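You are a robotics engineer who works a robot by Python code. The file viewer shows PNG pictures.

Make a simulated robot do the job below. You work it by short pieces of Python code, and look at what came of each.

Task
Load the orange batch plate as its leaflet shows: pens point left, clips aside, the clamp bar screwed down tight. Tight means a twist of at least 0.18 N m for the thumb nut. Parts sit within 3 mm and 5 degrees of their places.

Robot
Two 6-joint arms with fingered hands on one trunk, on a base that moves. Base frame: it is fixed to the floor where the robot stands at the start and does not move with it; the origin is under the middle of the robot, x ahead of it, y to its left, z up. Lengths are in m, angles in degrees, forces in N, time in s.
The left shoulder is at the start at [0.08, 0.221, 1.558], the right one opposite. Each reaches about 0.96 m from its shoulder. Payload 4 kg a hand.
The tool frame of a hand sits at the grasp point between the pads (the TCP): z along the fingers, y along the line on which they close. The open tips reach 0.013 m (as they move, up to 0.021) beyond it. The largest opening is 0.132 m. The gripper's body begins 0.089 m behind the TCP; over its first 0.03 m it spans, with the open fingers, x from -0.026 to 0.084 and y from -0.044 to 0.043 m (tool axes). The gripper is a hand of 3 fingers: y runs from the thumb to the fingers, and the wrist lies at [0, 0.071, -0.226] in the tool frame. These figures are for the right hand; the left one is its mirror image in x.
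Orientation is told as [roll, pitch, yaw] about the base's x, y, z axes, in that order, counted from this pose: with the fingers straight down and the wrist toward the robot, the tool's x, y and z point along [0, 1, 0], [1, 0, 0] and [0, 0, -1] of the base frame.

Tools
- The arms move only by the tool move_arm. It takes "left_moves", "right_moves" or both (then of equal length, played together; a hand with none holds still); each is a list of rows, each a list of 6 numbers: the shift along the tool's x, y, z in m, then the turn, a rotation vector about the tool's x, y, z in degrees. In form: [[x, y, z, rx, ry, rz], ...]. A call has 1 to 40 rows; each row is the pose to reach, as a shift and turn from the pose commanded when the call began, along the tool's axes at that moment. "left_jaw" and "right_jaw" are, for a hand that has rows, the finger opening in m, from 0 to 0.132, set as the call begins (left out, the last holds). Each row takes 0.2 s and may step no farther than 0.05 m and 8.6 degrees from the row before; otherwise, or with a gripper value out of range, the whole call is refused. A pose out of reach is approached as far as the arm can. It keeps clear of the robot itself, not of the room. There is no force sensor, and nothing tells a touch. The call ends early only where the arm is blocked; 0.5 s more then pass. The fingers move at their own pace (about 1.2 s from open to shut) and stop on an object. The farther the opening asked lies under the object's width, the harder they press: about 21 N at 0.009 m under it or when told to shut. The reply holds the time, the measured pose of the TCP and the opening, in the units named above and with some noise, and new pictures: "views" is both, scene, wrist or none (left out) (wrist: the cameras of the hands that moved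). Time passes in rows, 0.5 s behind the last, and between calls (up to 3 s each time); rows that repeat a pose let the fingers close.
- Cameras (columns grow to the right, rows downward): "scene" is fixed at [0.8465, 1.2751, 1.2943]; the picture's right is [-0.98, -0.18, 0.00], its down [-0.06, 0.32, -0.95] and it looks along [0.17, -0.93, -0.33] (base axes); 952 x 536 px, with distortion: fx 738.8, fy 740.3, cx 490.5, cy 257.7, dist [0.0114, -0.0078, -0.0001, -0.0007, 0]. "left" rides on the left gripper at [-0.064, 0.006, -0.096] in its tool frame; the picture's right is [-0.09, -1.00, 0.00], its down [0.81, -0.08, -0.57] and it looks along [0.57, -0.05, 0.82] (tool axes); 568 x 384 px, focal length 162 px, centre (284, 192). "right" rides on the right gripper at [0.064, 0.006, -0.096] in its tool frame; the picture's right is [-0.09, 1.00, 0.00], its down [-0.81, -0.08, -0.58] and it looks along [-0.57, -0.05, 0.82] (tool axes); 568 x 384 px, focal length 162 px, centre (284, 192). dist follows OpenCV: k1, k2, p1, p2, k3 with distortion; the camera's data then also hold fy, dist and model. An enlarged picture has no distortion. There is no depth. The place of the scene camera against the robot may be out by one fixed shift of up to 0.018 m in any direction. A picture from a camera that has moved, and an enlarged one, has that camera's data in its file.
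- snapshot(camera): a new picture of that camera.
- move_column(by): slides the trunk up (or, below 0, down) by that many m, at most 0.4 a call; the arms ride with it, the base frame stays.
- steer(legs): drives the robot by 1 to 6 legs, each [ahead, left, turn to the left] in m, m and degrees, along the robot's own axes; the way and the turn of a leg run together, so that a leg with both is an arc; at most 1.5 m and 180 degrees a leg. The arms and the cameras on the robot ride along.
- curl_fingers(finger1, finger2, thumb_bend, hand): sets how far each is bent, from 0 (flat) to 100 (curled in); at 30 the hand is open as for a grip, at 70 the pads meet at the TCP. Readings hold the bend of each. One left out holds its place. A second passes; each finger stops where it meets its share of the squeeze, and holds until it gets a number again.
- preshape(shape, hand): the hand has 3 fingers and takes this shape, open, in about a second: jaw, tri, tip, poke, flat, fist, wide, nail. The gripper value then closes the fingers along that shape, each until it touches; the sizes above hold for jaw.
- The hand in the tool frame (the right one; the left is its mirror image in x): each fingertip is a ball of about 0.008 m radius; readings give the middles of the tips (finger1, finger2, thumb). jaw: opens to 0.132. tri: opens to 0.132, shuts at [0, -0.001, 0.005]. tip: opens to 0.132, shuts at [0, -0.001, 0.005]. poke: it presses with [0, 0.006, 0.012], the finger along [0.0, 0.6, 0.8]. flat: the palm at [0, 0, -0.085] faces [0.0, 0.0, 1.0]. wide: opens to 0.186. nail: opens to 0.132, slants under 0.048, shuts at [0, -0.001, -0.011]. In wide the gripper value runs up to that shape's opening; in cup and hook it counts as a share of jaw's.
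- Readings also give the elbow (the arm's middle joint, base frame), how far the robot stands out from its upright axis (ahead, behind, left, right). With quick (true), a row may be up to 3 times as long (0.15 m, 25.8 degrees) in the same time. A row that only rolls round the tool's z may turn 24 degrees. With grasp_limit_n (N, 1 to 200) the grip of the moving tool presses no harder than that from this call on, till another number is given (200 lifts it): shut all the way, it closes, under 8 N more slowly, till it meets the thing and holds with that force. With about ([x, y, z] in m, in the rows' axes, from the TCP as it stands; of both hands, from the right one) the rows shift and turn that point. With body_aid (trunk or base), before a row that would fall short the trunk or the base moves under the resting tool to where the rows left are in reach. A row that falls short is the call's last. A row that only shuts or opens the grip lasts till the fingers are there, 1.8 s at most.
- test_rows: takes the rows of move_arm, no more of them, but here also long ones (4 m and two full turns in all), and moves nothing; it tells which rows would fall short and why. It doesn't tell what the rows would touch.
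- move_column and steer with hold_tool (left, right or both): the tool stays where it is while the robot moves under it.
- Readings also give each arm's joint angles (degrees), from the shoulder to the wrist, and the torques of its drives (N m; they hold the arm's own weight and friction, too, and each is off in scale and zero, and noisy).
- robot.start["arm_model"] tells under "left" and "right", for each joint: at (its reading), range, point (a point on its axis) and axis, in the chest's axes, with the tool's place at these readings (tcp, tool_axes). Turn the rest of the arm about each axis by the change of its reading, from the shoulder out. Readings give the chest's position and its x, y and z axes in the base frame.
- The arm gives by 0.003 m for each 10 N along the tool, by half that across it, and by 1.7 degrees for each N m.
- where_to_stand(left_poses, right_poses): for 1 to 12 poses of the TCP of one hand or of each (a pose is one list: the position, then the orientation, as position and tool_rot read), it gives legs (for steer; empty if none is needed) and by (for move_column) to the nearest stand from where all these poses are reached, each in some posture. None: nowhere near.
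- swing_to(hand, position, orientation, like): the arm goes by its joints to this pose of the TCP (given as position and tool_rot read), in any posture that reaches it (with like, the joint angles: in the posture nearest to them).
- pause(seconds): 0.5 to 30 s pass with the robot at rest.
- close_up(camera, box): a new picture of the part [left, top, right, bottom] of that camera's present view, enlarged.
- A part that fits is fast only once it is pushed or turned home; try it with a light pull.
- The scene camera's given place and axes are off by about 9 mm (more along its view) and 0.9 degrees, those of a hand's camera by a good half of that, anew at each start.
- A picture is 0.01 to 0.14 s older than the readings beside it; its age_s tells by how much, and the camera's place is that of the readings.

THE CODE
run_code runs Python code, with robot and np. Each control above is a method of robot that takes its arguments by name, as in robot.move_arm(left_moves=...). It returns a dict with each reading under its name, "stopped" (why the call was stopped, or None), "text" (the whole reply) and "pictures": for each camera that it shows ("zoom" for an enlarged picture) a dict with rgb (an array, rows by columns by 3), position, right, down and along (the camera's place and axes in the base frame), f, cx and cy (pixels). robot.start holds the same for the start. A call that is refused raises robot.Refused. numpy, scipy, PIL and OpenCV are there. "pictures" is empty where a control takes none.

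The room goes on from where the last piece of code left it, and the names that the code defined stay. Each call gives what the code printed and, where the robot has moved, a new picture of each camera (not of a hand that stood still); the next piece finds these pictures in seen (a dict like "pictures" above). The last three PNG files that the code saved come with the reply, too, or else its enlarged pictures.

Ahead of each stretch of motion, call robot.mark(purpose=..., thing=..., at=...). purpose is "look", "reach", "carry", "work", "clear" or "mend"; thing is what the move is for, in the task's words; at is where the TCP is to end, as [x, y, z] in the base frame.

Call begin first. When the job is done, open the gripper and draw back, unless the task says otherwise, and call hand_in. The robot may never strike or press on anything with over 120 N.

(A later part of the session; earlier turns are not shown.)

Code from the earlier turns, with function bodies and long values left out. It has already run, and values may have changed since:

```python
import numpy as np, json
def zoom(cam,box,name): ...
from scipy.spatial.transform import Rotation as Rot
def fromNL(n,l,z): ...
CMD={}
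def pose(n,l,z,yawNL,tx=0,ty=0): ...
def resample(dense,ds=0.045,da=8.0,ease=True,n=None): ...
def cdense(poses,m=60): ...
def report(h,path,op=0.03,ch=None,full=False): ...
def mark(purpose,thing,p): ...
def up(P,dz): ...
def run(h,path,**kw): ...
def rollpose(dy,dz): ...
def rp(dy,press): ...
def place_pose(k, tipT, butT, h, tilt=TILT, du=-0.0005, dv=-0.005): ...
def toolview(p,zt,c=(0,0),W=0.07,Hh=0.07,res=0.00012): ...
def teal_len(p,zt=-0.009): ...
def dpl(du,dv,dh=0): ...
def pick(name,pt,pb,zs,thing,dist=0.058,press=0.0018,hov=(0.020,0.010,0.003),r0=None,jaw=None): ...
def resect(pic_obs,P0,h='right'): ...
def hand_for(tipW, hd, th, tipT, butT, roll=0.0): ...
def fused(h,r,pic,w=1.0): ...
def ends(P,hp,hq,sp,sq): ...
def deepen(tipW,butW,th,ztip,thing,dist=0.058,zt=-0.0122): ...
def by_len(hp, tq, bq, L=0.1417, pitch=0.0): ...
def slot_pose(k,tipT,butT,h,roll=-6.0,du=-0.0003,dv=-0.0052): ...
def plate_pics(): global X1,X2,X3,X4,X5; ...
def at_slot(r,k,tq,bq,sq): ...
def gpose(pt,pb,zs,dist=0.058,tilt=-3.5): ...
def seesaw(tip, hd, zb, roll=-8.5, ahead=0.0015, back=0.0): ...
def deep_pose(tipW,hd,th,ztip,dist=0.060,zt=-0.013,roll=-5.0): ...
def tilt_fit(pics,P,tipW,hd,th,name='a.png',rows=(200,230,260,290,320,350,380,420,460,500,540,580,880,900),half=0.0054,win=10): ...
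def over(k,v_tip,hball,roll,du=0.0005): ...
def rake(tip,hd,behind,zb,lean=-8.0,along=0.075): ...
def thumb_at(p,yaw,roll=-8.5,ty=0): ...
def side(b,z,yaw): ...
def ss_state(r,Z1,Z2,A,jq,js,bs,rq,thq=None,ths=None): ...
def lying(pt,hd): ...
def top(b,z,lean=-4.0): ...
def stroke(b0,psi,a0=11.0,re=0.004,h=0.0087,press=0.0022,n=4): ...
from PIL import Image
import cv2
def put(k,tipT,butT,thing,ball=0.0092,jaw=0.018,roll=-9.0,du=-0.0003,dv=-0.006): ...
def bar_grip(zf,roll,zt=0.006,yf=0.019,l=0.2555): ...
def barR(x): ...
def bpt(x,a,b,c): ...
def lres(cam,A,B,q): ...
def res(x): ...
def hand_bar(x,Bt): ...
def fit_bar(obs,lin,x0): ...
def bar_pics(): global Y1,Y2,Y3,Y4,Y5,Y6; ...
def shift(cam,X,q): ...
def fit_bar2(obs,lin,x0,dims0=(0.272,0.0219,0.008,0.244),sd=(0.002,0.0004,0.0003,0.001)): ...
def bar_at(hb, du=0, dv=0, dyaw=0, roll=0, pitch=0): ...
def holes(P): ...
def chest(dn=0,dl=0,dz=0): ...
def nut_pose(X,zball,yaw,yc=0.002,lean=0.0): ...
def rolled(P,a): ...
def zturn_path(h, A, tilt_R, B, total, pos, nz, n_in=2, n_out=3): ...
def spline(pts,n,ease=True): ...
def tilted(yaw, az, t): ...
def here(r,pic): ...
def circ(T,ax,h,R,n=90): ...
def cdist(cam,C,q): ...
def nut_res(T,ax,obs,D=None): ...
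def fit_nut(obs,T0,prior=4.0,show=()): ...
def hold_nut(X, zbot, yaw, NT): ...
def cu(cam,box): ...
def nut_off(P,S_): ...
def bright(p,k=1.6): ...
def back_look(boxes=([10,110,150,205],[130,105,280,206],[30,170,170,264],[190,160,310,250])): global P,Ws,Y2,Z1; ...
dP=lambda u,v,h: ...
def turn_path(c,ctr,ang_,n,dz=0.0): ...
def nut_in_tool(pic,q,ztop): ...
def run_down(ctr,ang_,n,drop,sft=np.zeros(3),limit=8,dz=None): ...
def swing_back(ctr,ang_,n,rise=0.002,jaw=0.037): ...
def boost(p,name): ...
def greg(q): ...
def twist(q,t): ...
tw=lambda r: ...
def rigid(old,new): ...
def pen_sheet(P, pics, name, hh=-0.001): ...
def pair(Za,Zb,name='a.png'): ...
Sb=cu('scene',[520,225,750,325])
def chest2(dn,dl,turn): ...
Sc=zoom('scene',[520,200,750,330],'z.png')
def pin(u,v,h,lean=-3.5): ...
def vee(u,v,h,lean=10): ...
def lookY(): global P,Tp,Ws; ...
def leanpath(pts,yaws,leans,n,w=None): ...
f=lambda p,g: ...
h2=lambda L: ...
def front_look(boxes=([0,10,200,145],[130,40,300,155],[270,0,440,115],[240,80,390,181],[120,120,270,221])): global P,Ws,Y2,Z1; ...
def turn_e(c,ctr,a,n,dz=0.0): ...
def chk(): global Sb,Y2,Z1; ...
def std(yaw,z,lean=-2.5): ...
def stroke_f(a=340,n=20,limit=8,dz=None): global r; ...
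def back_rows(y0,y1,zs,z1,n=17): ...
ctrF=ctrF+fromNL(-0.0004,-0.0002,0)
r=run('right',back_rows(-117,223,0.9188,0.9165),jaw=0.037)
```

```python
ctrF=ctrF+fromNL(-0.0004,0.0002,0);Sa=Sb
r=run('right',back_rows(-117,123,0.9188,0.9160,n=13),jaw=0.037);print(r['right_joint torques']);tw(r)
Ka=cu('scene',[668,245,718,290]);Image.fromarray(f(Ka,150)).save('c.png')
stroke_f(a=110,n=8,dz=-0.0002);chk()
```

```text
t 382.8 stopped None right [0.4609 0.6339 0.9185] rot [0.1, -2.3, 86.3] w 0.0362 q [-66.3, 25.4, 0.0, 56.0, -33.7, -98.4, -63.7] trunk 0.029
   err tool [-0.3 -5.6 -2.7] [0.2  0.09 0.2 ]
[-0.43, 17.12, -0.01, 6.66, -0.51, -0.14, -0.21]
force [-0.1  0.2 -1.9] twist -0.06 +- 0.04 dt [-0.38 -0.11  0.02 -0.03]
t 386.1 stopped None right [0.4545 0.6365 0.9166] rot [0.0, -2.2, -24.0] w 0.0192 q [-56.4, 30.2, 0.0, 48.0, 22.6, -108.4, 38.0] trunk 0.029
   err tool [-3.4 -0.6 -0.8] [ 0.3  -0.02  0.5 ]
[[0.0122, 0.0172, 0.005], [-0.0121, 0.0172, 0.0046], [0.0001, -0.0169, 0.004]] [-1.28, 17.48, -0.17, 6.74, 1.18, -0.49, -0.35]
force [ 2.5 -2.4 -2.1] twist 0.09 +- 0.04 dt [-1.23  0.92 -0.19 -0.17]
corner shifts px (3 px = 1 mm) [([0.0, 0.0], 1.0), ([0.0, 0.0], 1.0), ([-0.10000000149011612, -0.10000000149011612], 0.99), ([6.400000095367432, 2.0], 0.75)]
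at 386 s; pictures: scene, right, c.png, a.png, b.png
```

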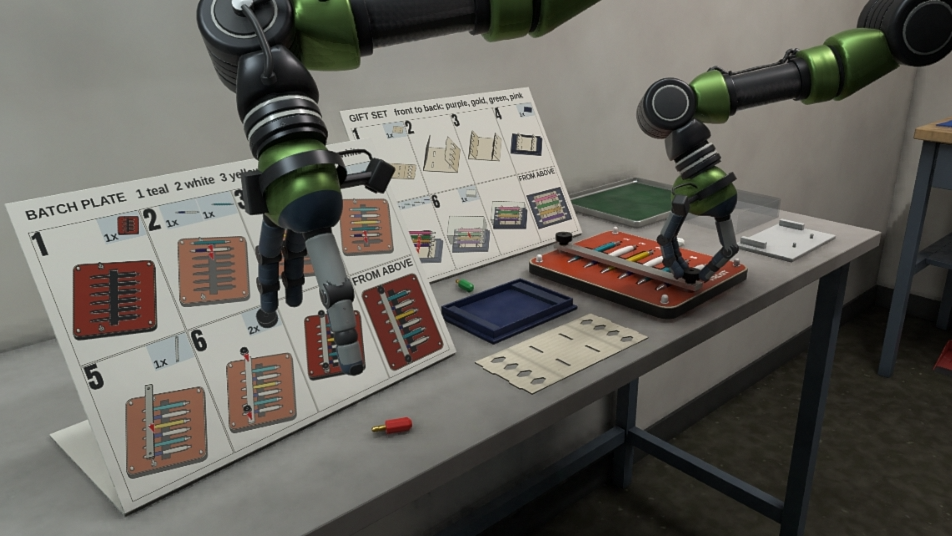

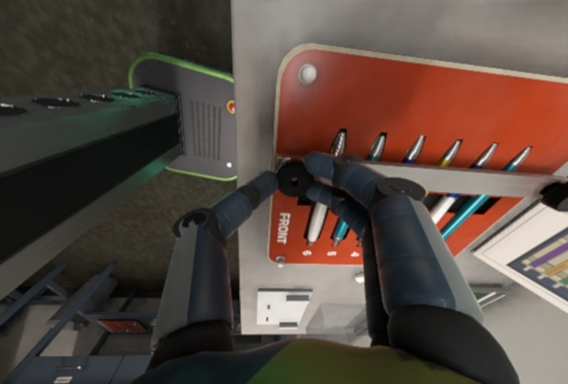

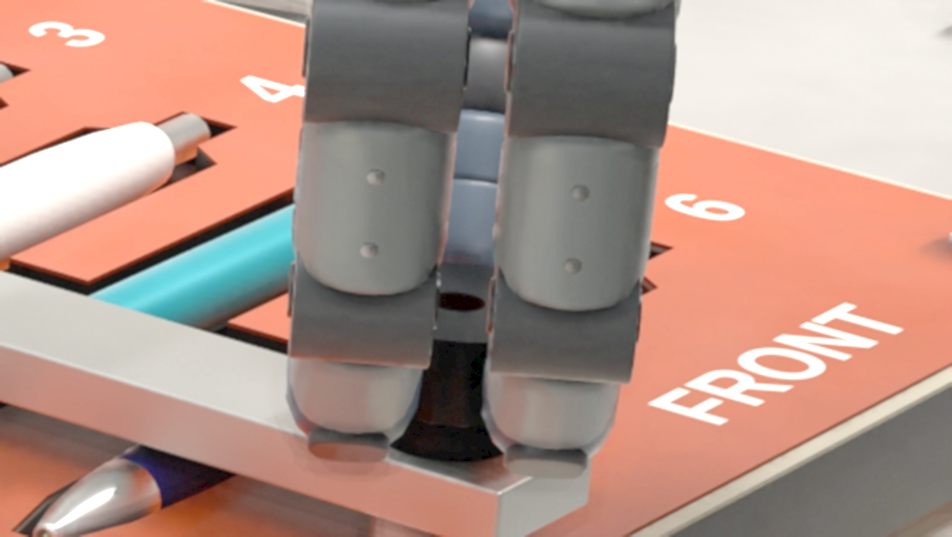

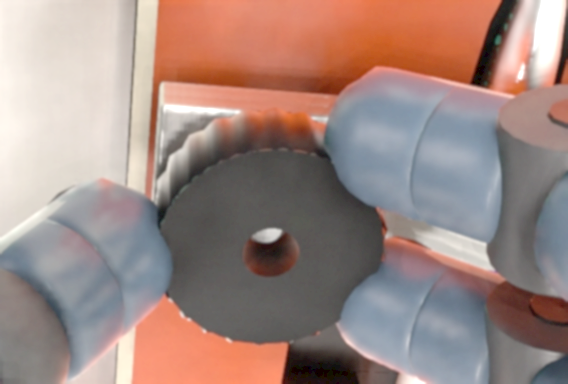

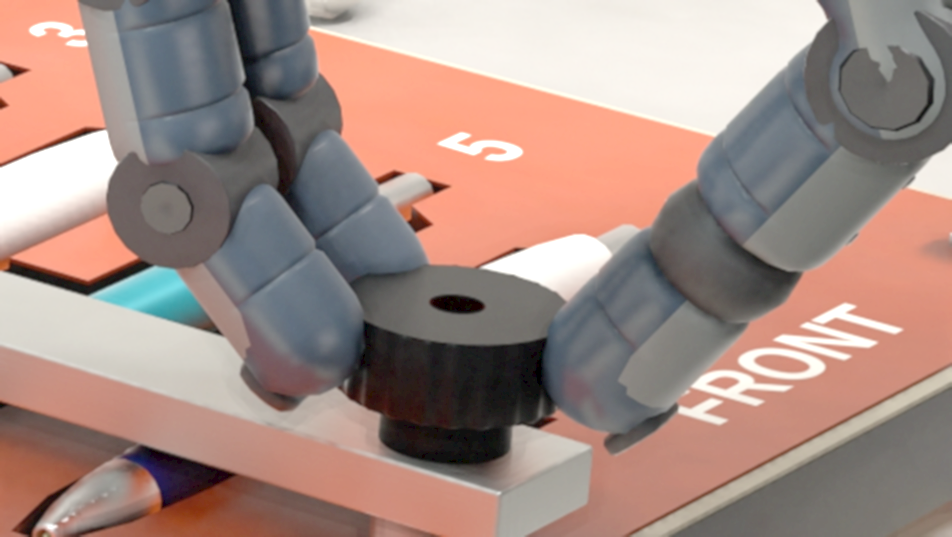

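```python
Ka=cu('right',[268,158,320,208])
c=CMD['right'];st=turn_e(c,ctrF,40,6,-0.0001);mark('work','front thumb nut',st[-1][0])
r=run('right',st,jaw=0.0,grasp_limit_n=14);print(r['right_fingertips'],r['right_joint torques']);tw(r);chk()
Kb=cu('right',[268,158,320,208]);pair(Ka,Kb,'c.png')
```

```text
t 387.9 stopped None right [0.4553 0.6387 0.9171] rot [0.0, -2.6, -63.6] w 0.0199 q [-54.1, 23.0, 0.0, 59.6, 35.8, -93.5, 72.6] trunk 0.029
   err tool [-2.   2.  -1.3] [-0.1 -0.   0.1]
[[0.012, 0.0174, 0.005], [-0.0121, 0.0172, 0.0046], [0.0006, -0.0173, 0.0032]] [-1.36, 16.12, 0.28, 7.06, 1.22, -0.29, -0.1]
force [-0.1 -3.2 -1.4] twist 0.09 +- 0.04 dt [-1.31  0.8  -0.21  0.08]
corner shifts px (3 px = 1 mm) [([0.0, 0.0], 1.0), ([0.0, -0.0], 1.0), ([-0.20000000298023224, -0.10000000149011612], 0.98), ([0.20000000298023224, -0.30000001192092896], 0.97)]
at 388 s; pictures: scene, right, a.png, b.png, c.png
```

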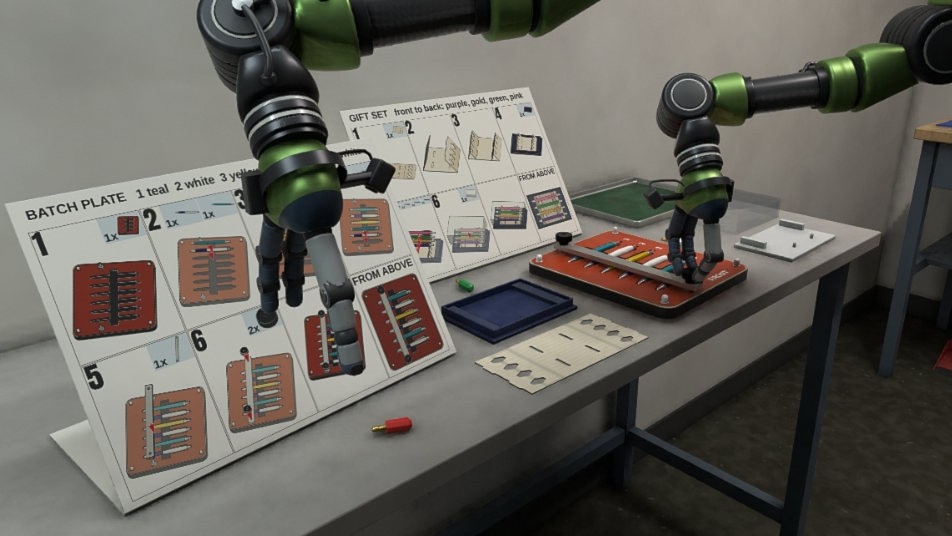

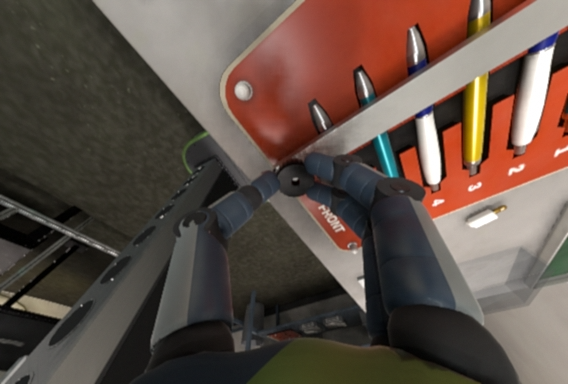

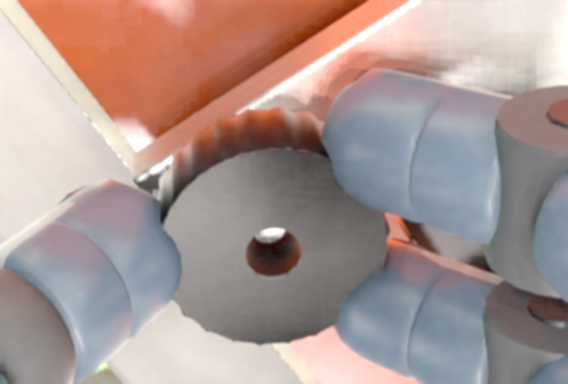

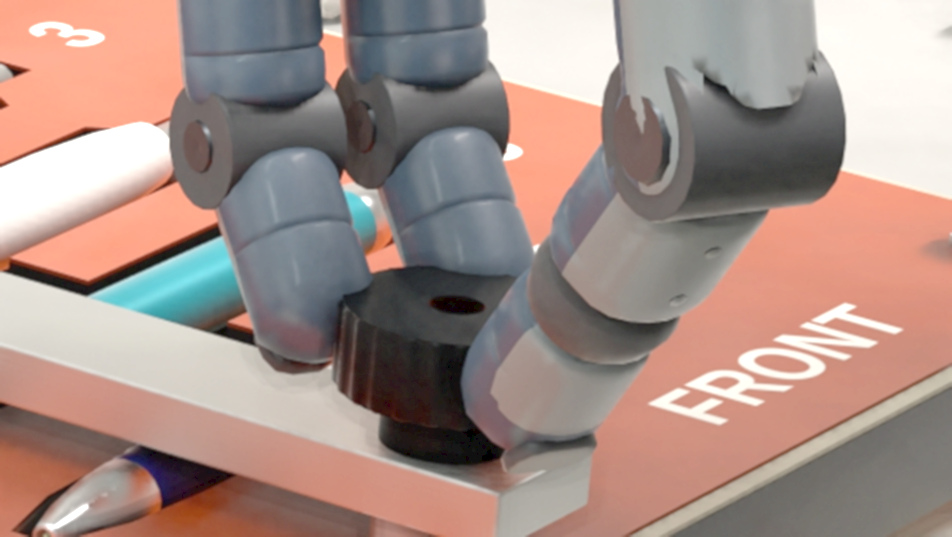

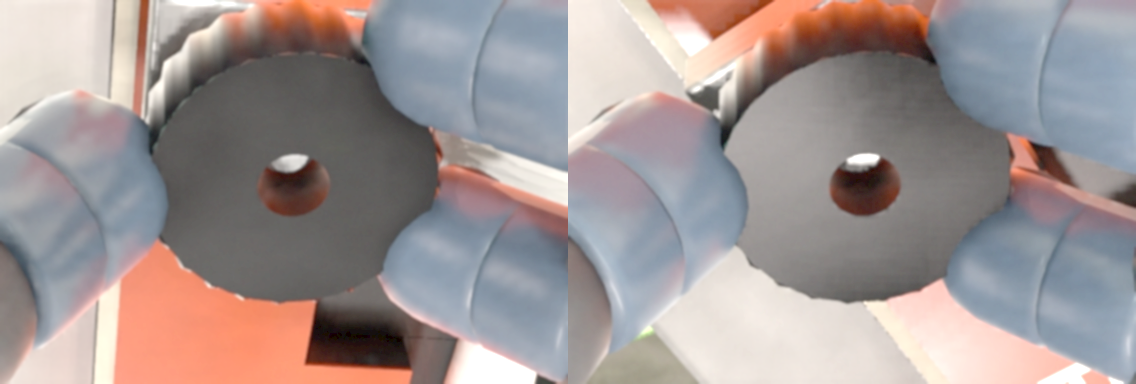

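```python
Ka=Kb
c=CMD['right'];st=turn_e(c,ctrF,45,6,-0.0001);mark('work','front thumb nut',st[-1][0])
r=run('right',st,jaw=0.0,grasp_limit_n=16);print(r['right_fingertips'],r['right_joint torques']);tw(r);chk()
Kb=cu('right',[268,158,320,208]);pair(Ka,Kb,'c.png')
```

```text
t 389.7 stopped None right [0.4576 0.6396 0.9159] rot [0.0, -2.4, -108.2] w 0.0202 q [-54.5, 14.9, 0.0, 71.4, 34.6, -69.4, 111.5] trunk 0.029
   err tool [ 0.9  3.3 -0.2] [ 0.1   0.01 -0.3 ]
[[0.012, 0.0174, 0.005], [-0.0121, 0.0172, 0.0046], [0.0006, -0.0173, 0.0032]] [-0.1, 13.84, -0.28, 7.76, 0.86, -0.08, 0.19]
force [-2.3 -0.  -3.1] twist 0.18 +- 0.04 dt [-0.05  0.49 -0.3   0.37]
corner shifts px (3 px = 1 mm) [([0.0, 0.0], 1.0), ([0.0, 0.0], 1.0), ([-0.4000000059604645, -0.20000000298023224], 0.96), ([0.20000000298023224, -0.30000001192092896], 0.98)]
at 390 s; pictures: scene, right, a.png, b.png, c.png
```

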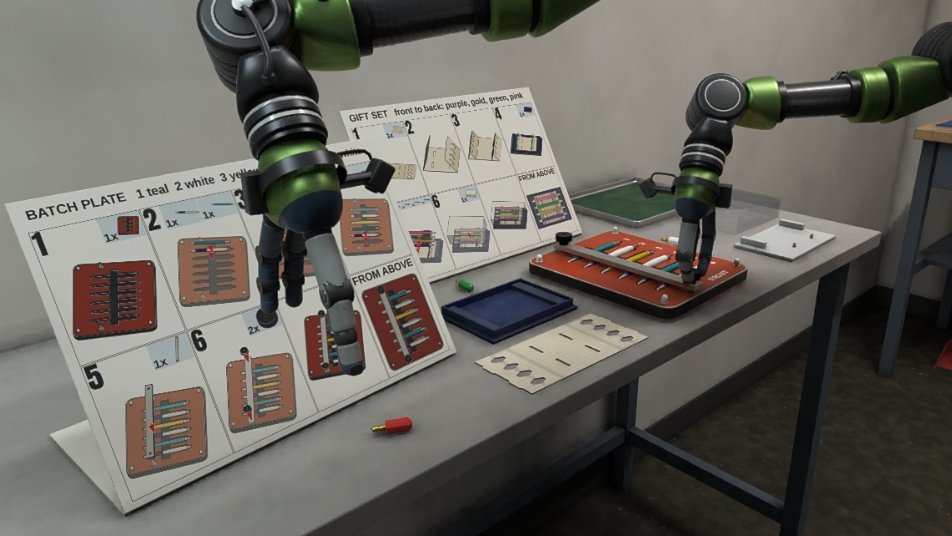

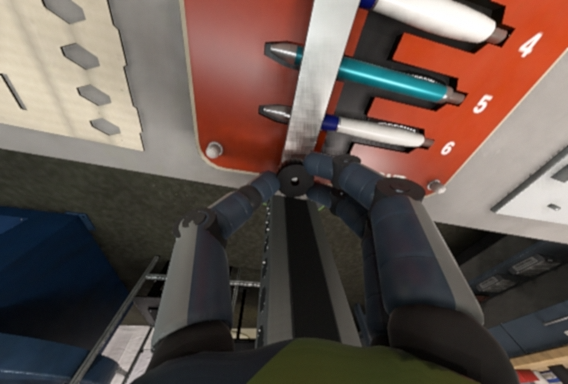

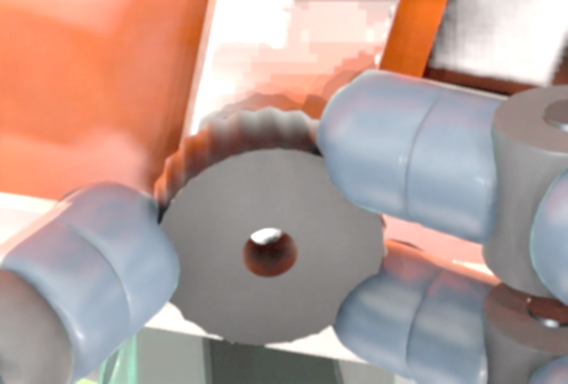

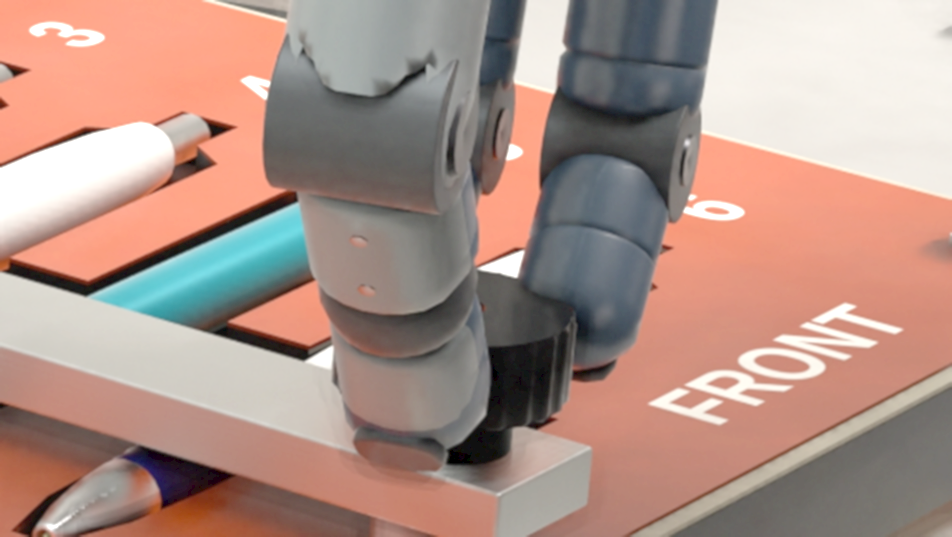

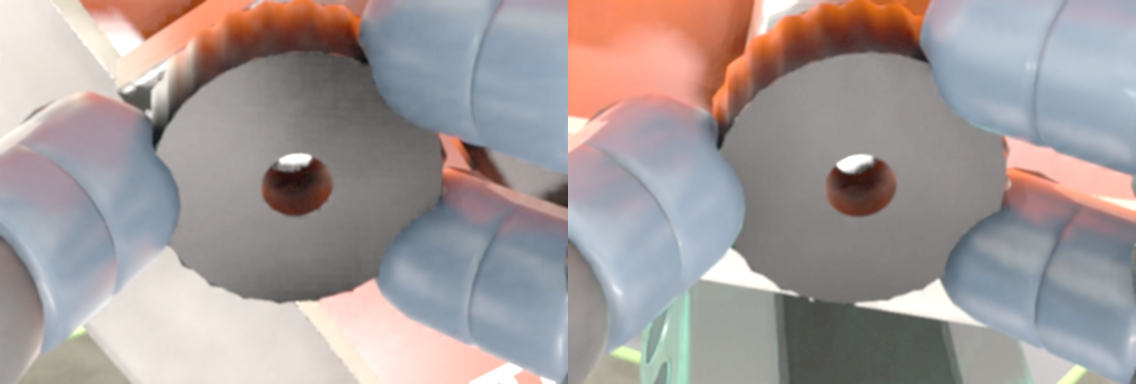

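```python
Ka=Kb
c=CMD['right'];st=turn_e(c,ctrF,18,5,0);mark('work','front thumb nut',st[-1][0])
r=run('right',st,jaw=0.0,grasp_limit_n=200);print(r['right_fingertips'],r['right_joint torques']);tw(r);chk()
Kb=cu('right',[268,158,320,208]);pair(Ka,Kb,'c.png')
```

```text
t 391.2 stopped None right [0.4587 0.6398 0.9145] rot [0.1, -2.3, -125.9] w 0.0199 q [-55.9, 12.5, 0.0, 74.7, 28.0, -60.2, 129.8] trunk 0.029
   err tool [2.3 2.8 1.2] [ 0.2   0.13 -0.6 ]
[[0.012, 0.0174, 0.005], [-0.0121, 0.0172, 0.0046], [0.0006, -0.0173, 0.0032]] [-2.01, 13.26, 0.05, 7.97, 1.07, 0.11, 0.46]
force [-3.5 -1.8  1.8] twist 0.39 +- 0.04 dt [-1.96  0.79 -0.23  0.64]
corner shifts px (3 px = 1 mm) [([0.0, 0.0], 1.0), ([0.0, 0.0], 1.0), ([-0.0, -0.10000000149011612], 0.99), ([0.10000000149011612, -0.20000000298023224], 0.99)]
at 391 s; pictures: scene, right, a.png, b.png, c.png
```

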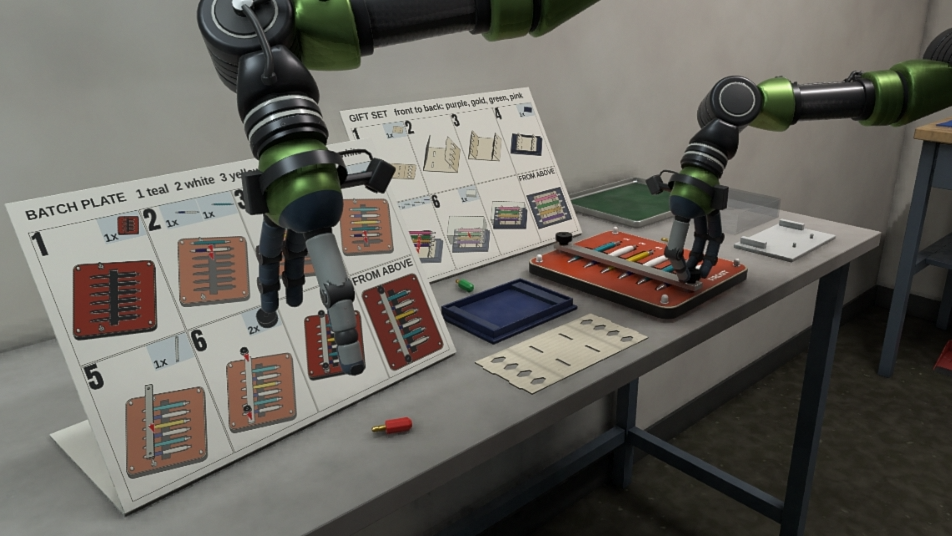

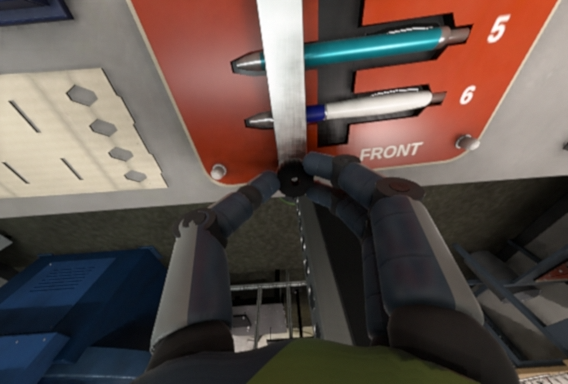

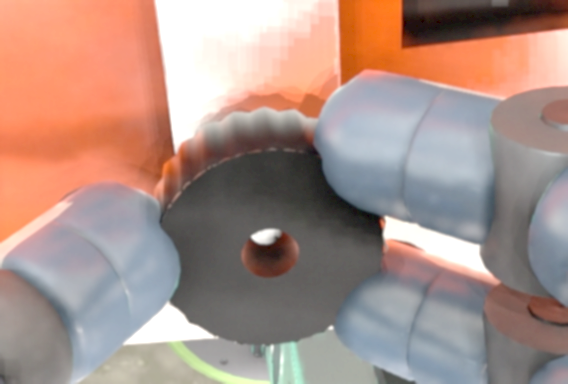

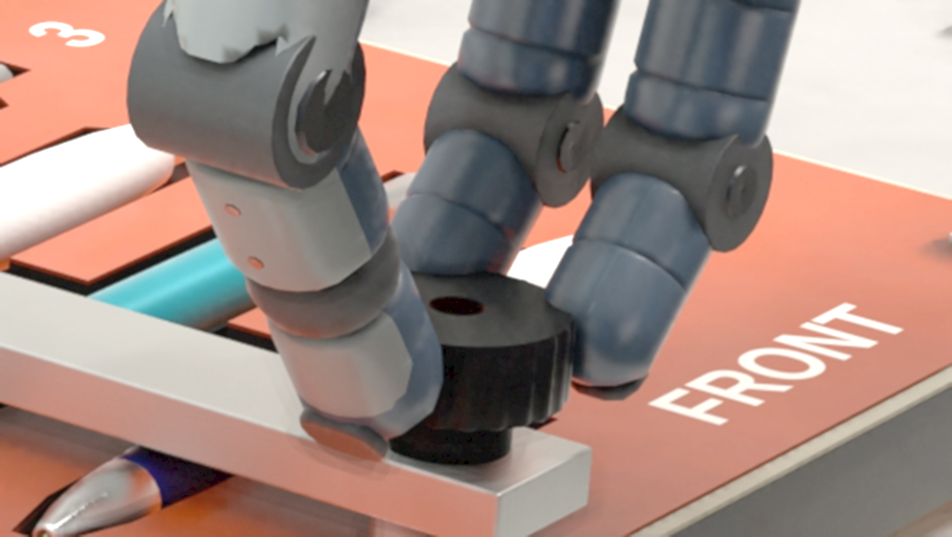

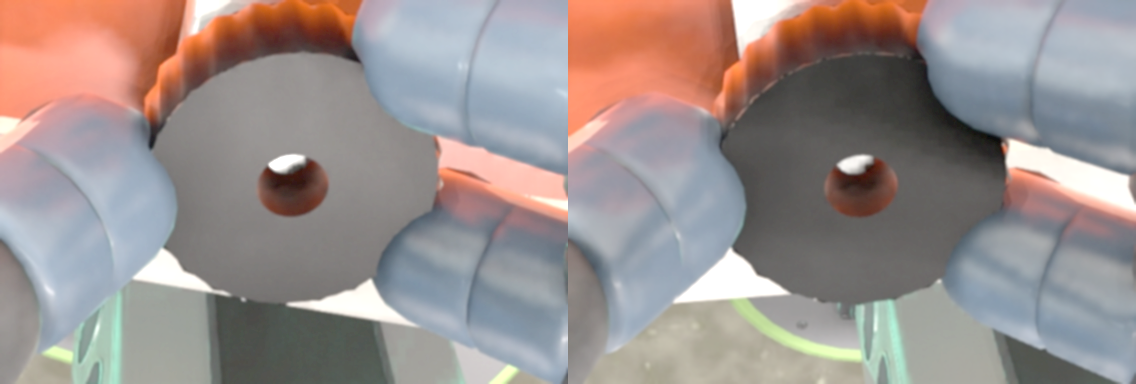

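```python
c=CMD['right'];End=pose(0.37,0.55,1.04,-80,0)
pth=[up(c,0.001),up(c,0.008)]+resample(cdense([up(c,0.008),up(c,0.045),(fromNL(0.435,0.615,1.0),c[1]),End]),ds=0.035)
report('right',pth,op=0.1);mark('clear','front thumb nut',End[0])
r=run('right',pth,jaw=0.11)
Fz=zoom('scene',[520,200,750,330],'a.png');zoom('scene',[655,240,735,300],'b.png');zoom('scene',[530,215,610,265],'c.png')
```

```text
right 9 rows, joint margin 30.1 {'wall': 0.439, 'leaf2': 0.291, 'leaf1': 0.305, 'box': 0.314, 'nuts': 0.169, 'studs': 0.039}
t 394.8 stopped None right [0.3691 0.548  1.042 ] rot [0.0, 0.1, -116.6] w 0.1094 q [-54.4, -5.9, 0.0, 116.9, 31.1, -84.8, 131.6] trunk 0.029
   err tool [-1.2  1.8 -2. ] [0.1 0.  0.1]
at 395 s; pictures: scene, right, a.png, b.png, c.png
```

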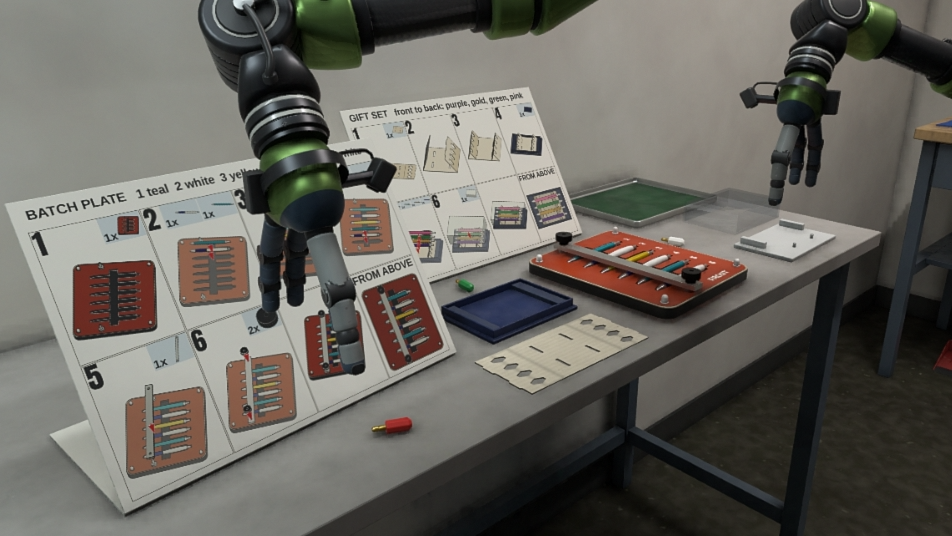

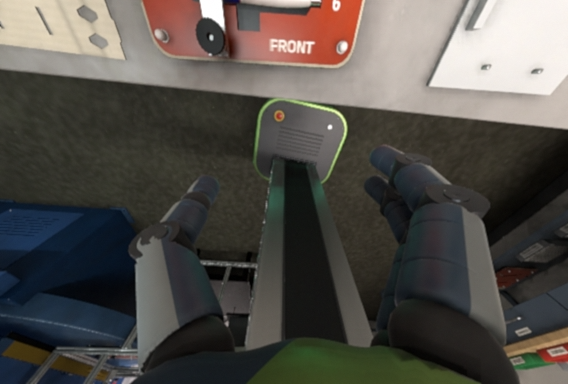

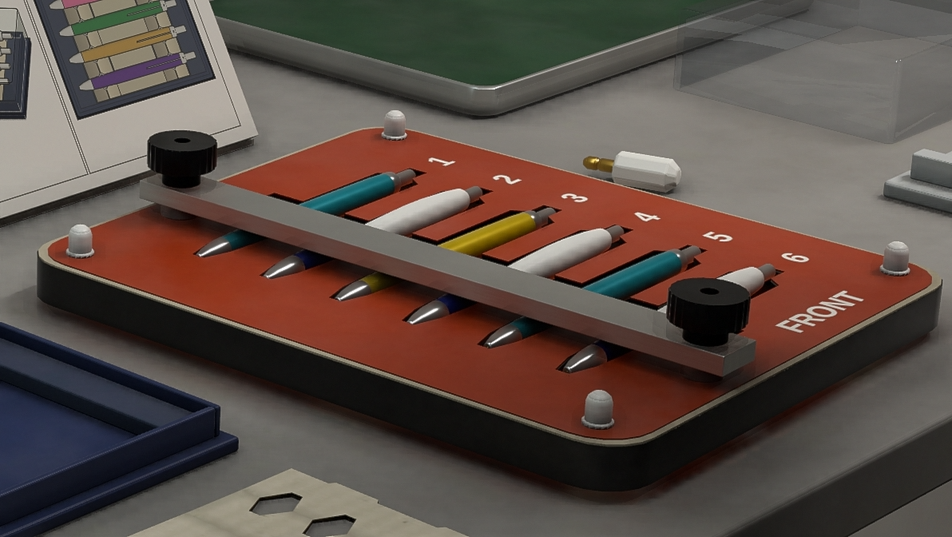

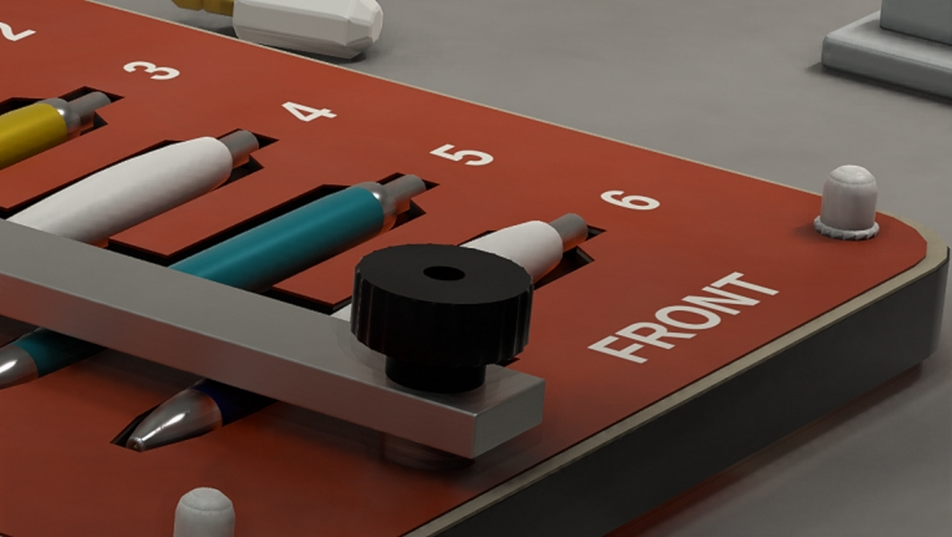

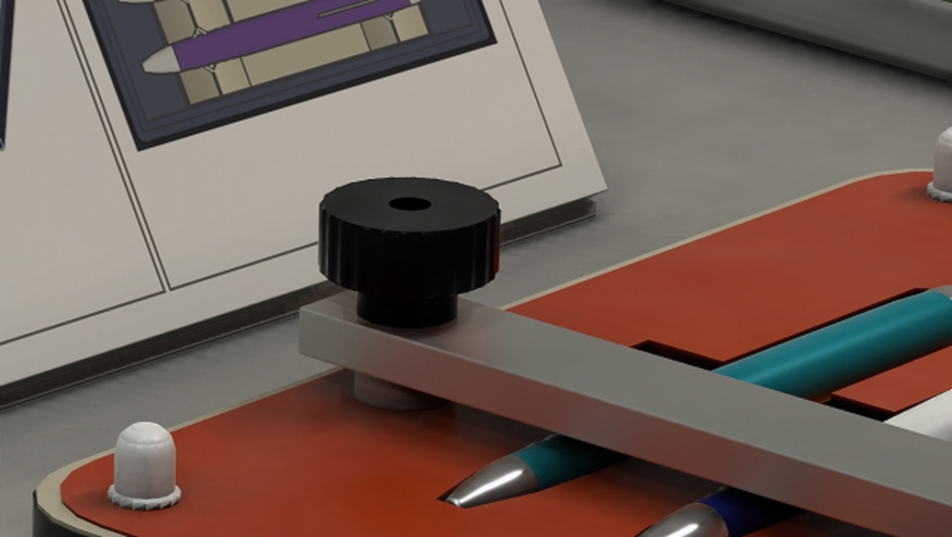

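```python
def crop(p,b,k=4): return cv2.resize((255*(p['rgb'][b[1]:b[3],b[0]:b[2]]/255.)**0.7).astype(np.uint8),None,fx=k,fy=k,interpolation=cv2.INTER_CUBIC)
bs=[[185,222,245,267],[250,243,310,288],[320,265,380,310],[395,288,455,333],[470,311,530,356],[548,336,608,381]]
bb=[[372,160,432,205],[440,176,500,221],[510,195,570,240],[578,213,638,258],[655,233,715,278],[732,252,792,297]]
rows=[np.hstack([crop(p,b,3) for b in B]) for B in (bs,bb) for p in (Sc,Fz)]
Image.fromarray(np.vstack(rows)).save('a.png')
zoom('scene',[345,255,465,385],'b.png');zoom('right',[190,0,350,70],'c.png')
```

```text
at 395 s; pictures: a.png, b.png, c.png
```

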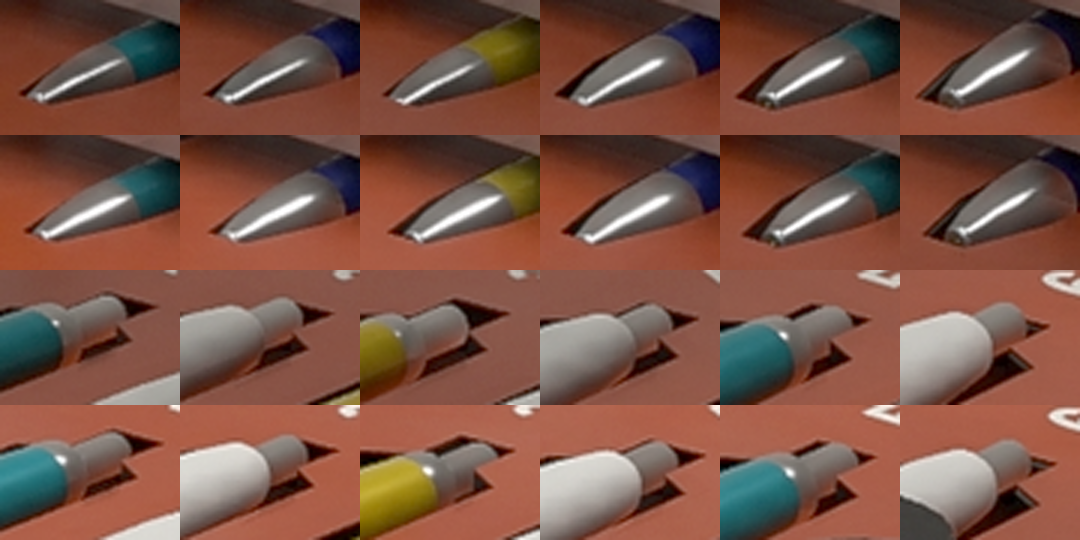

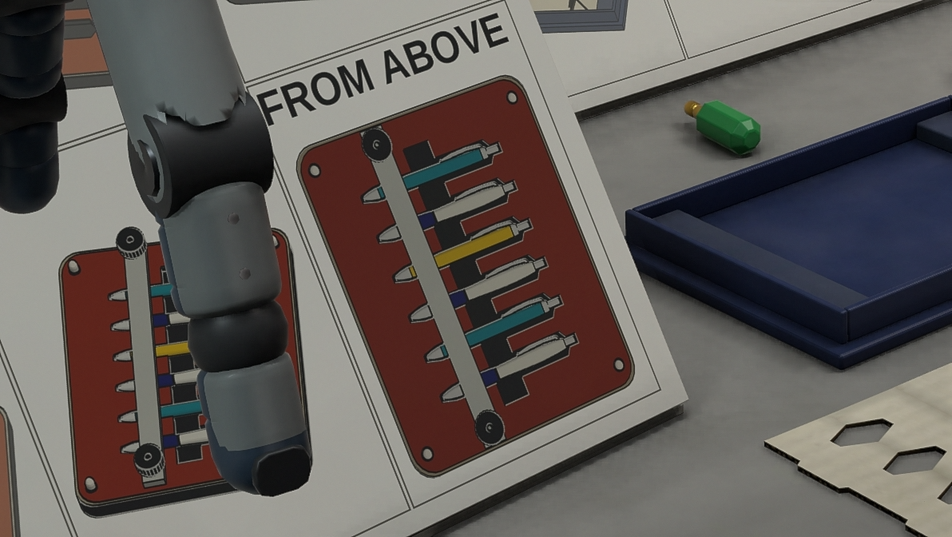

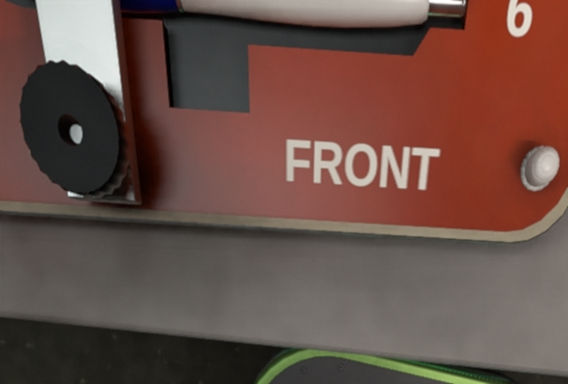

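Request:
hand_in()

```text
Handed in.
```

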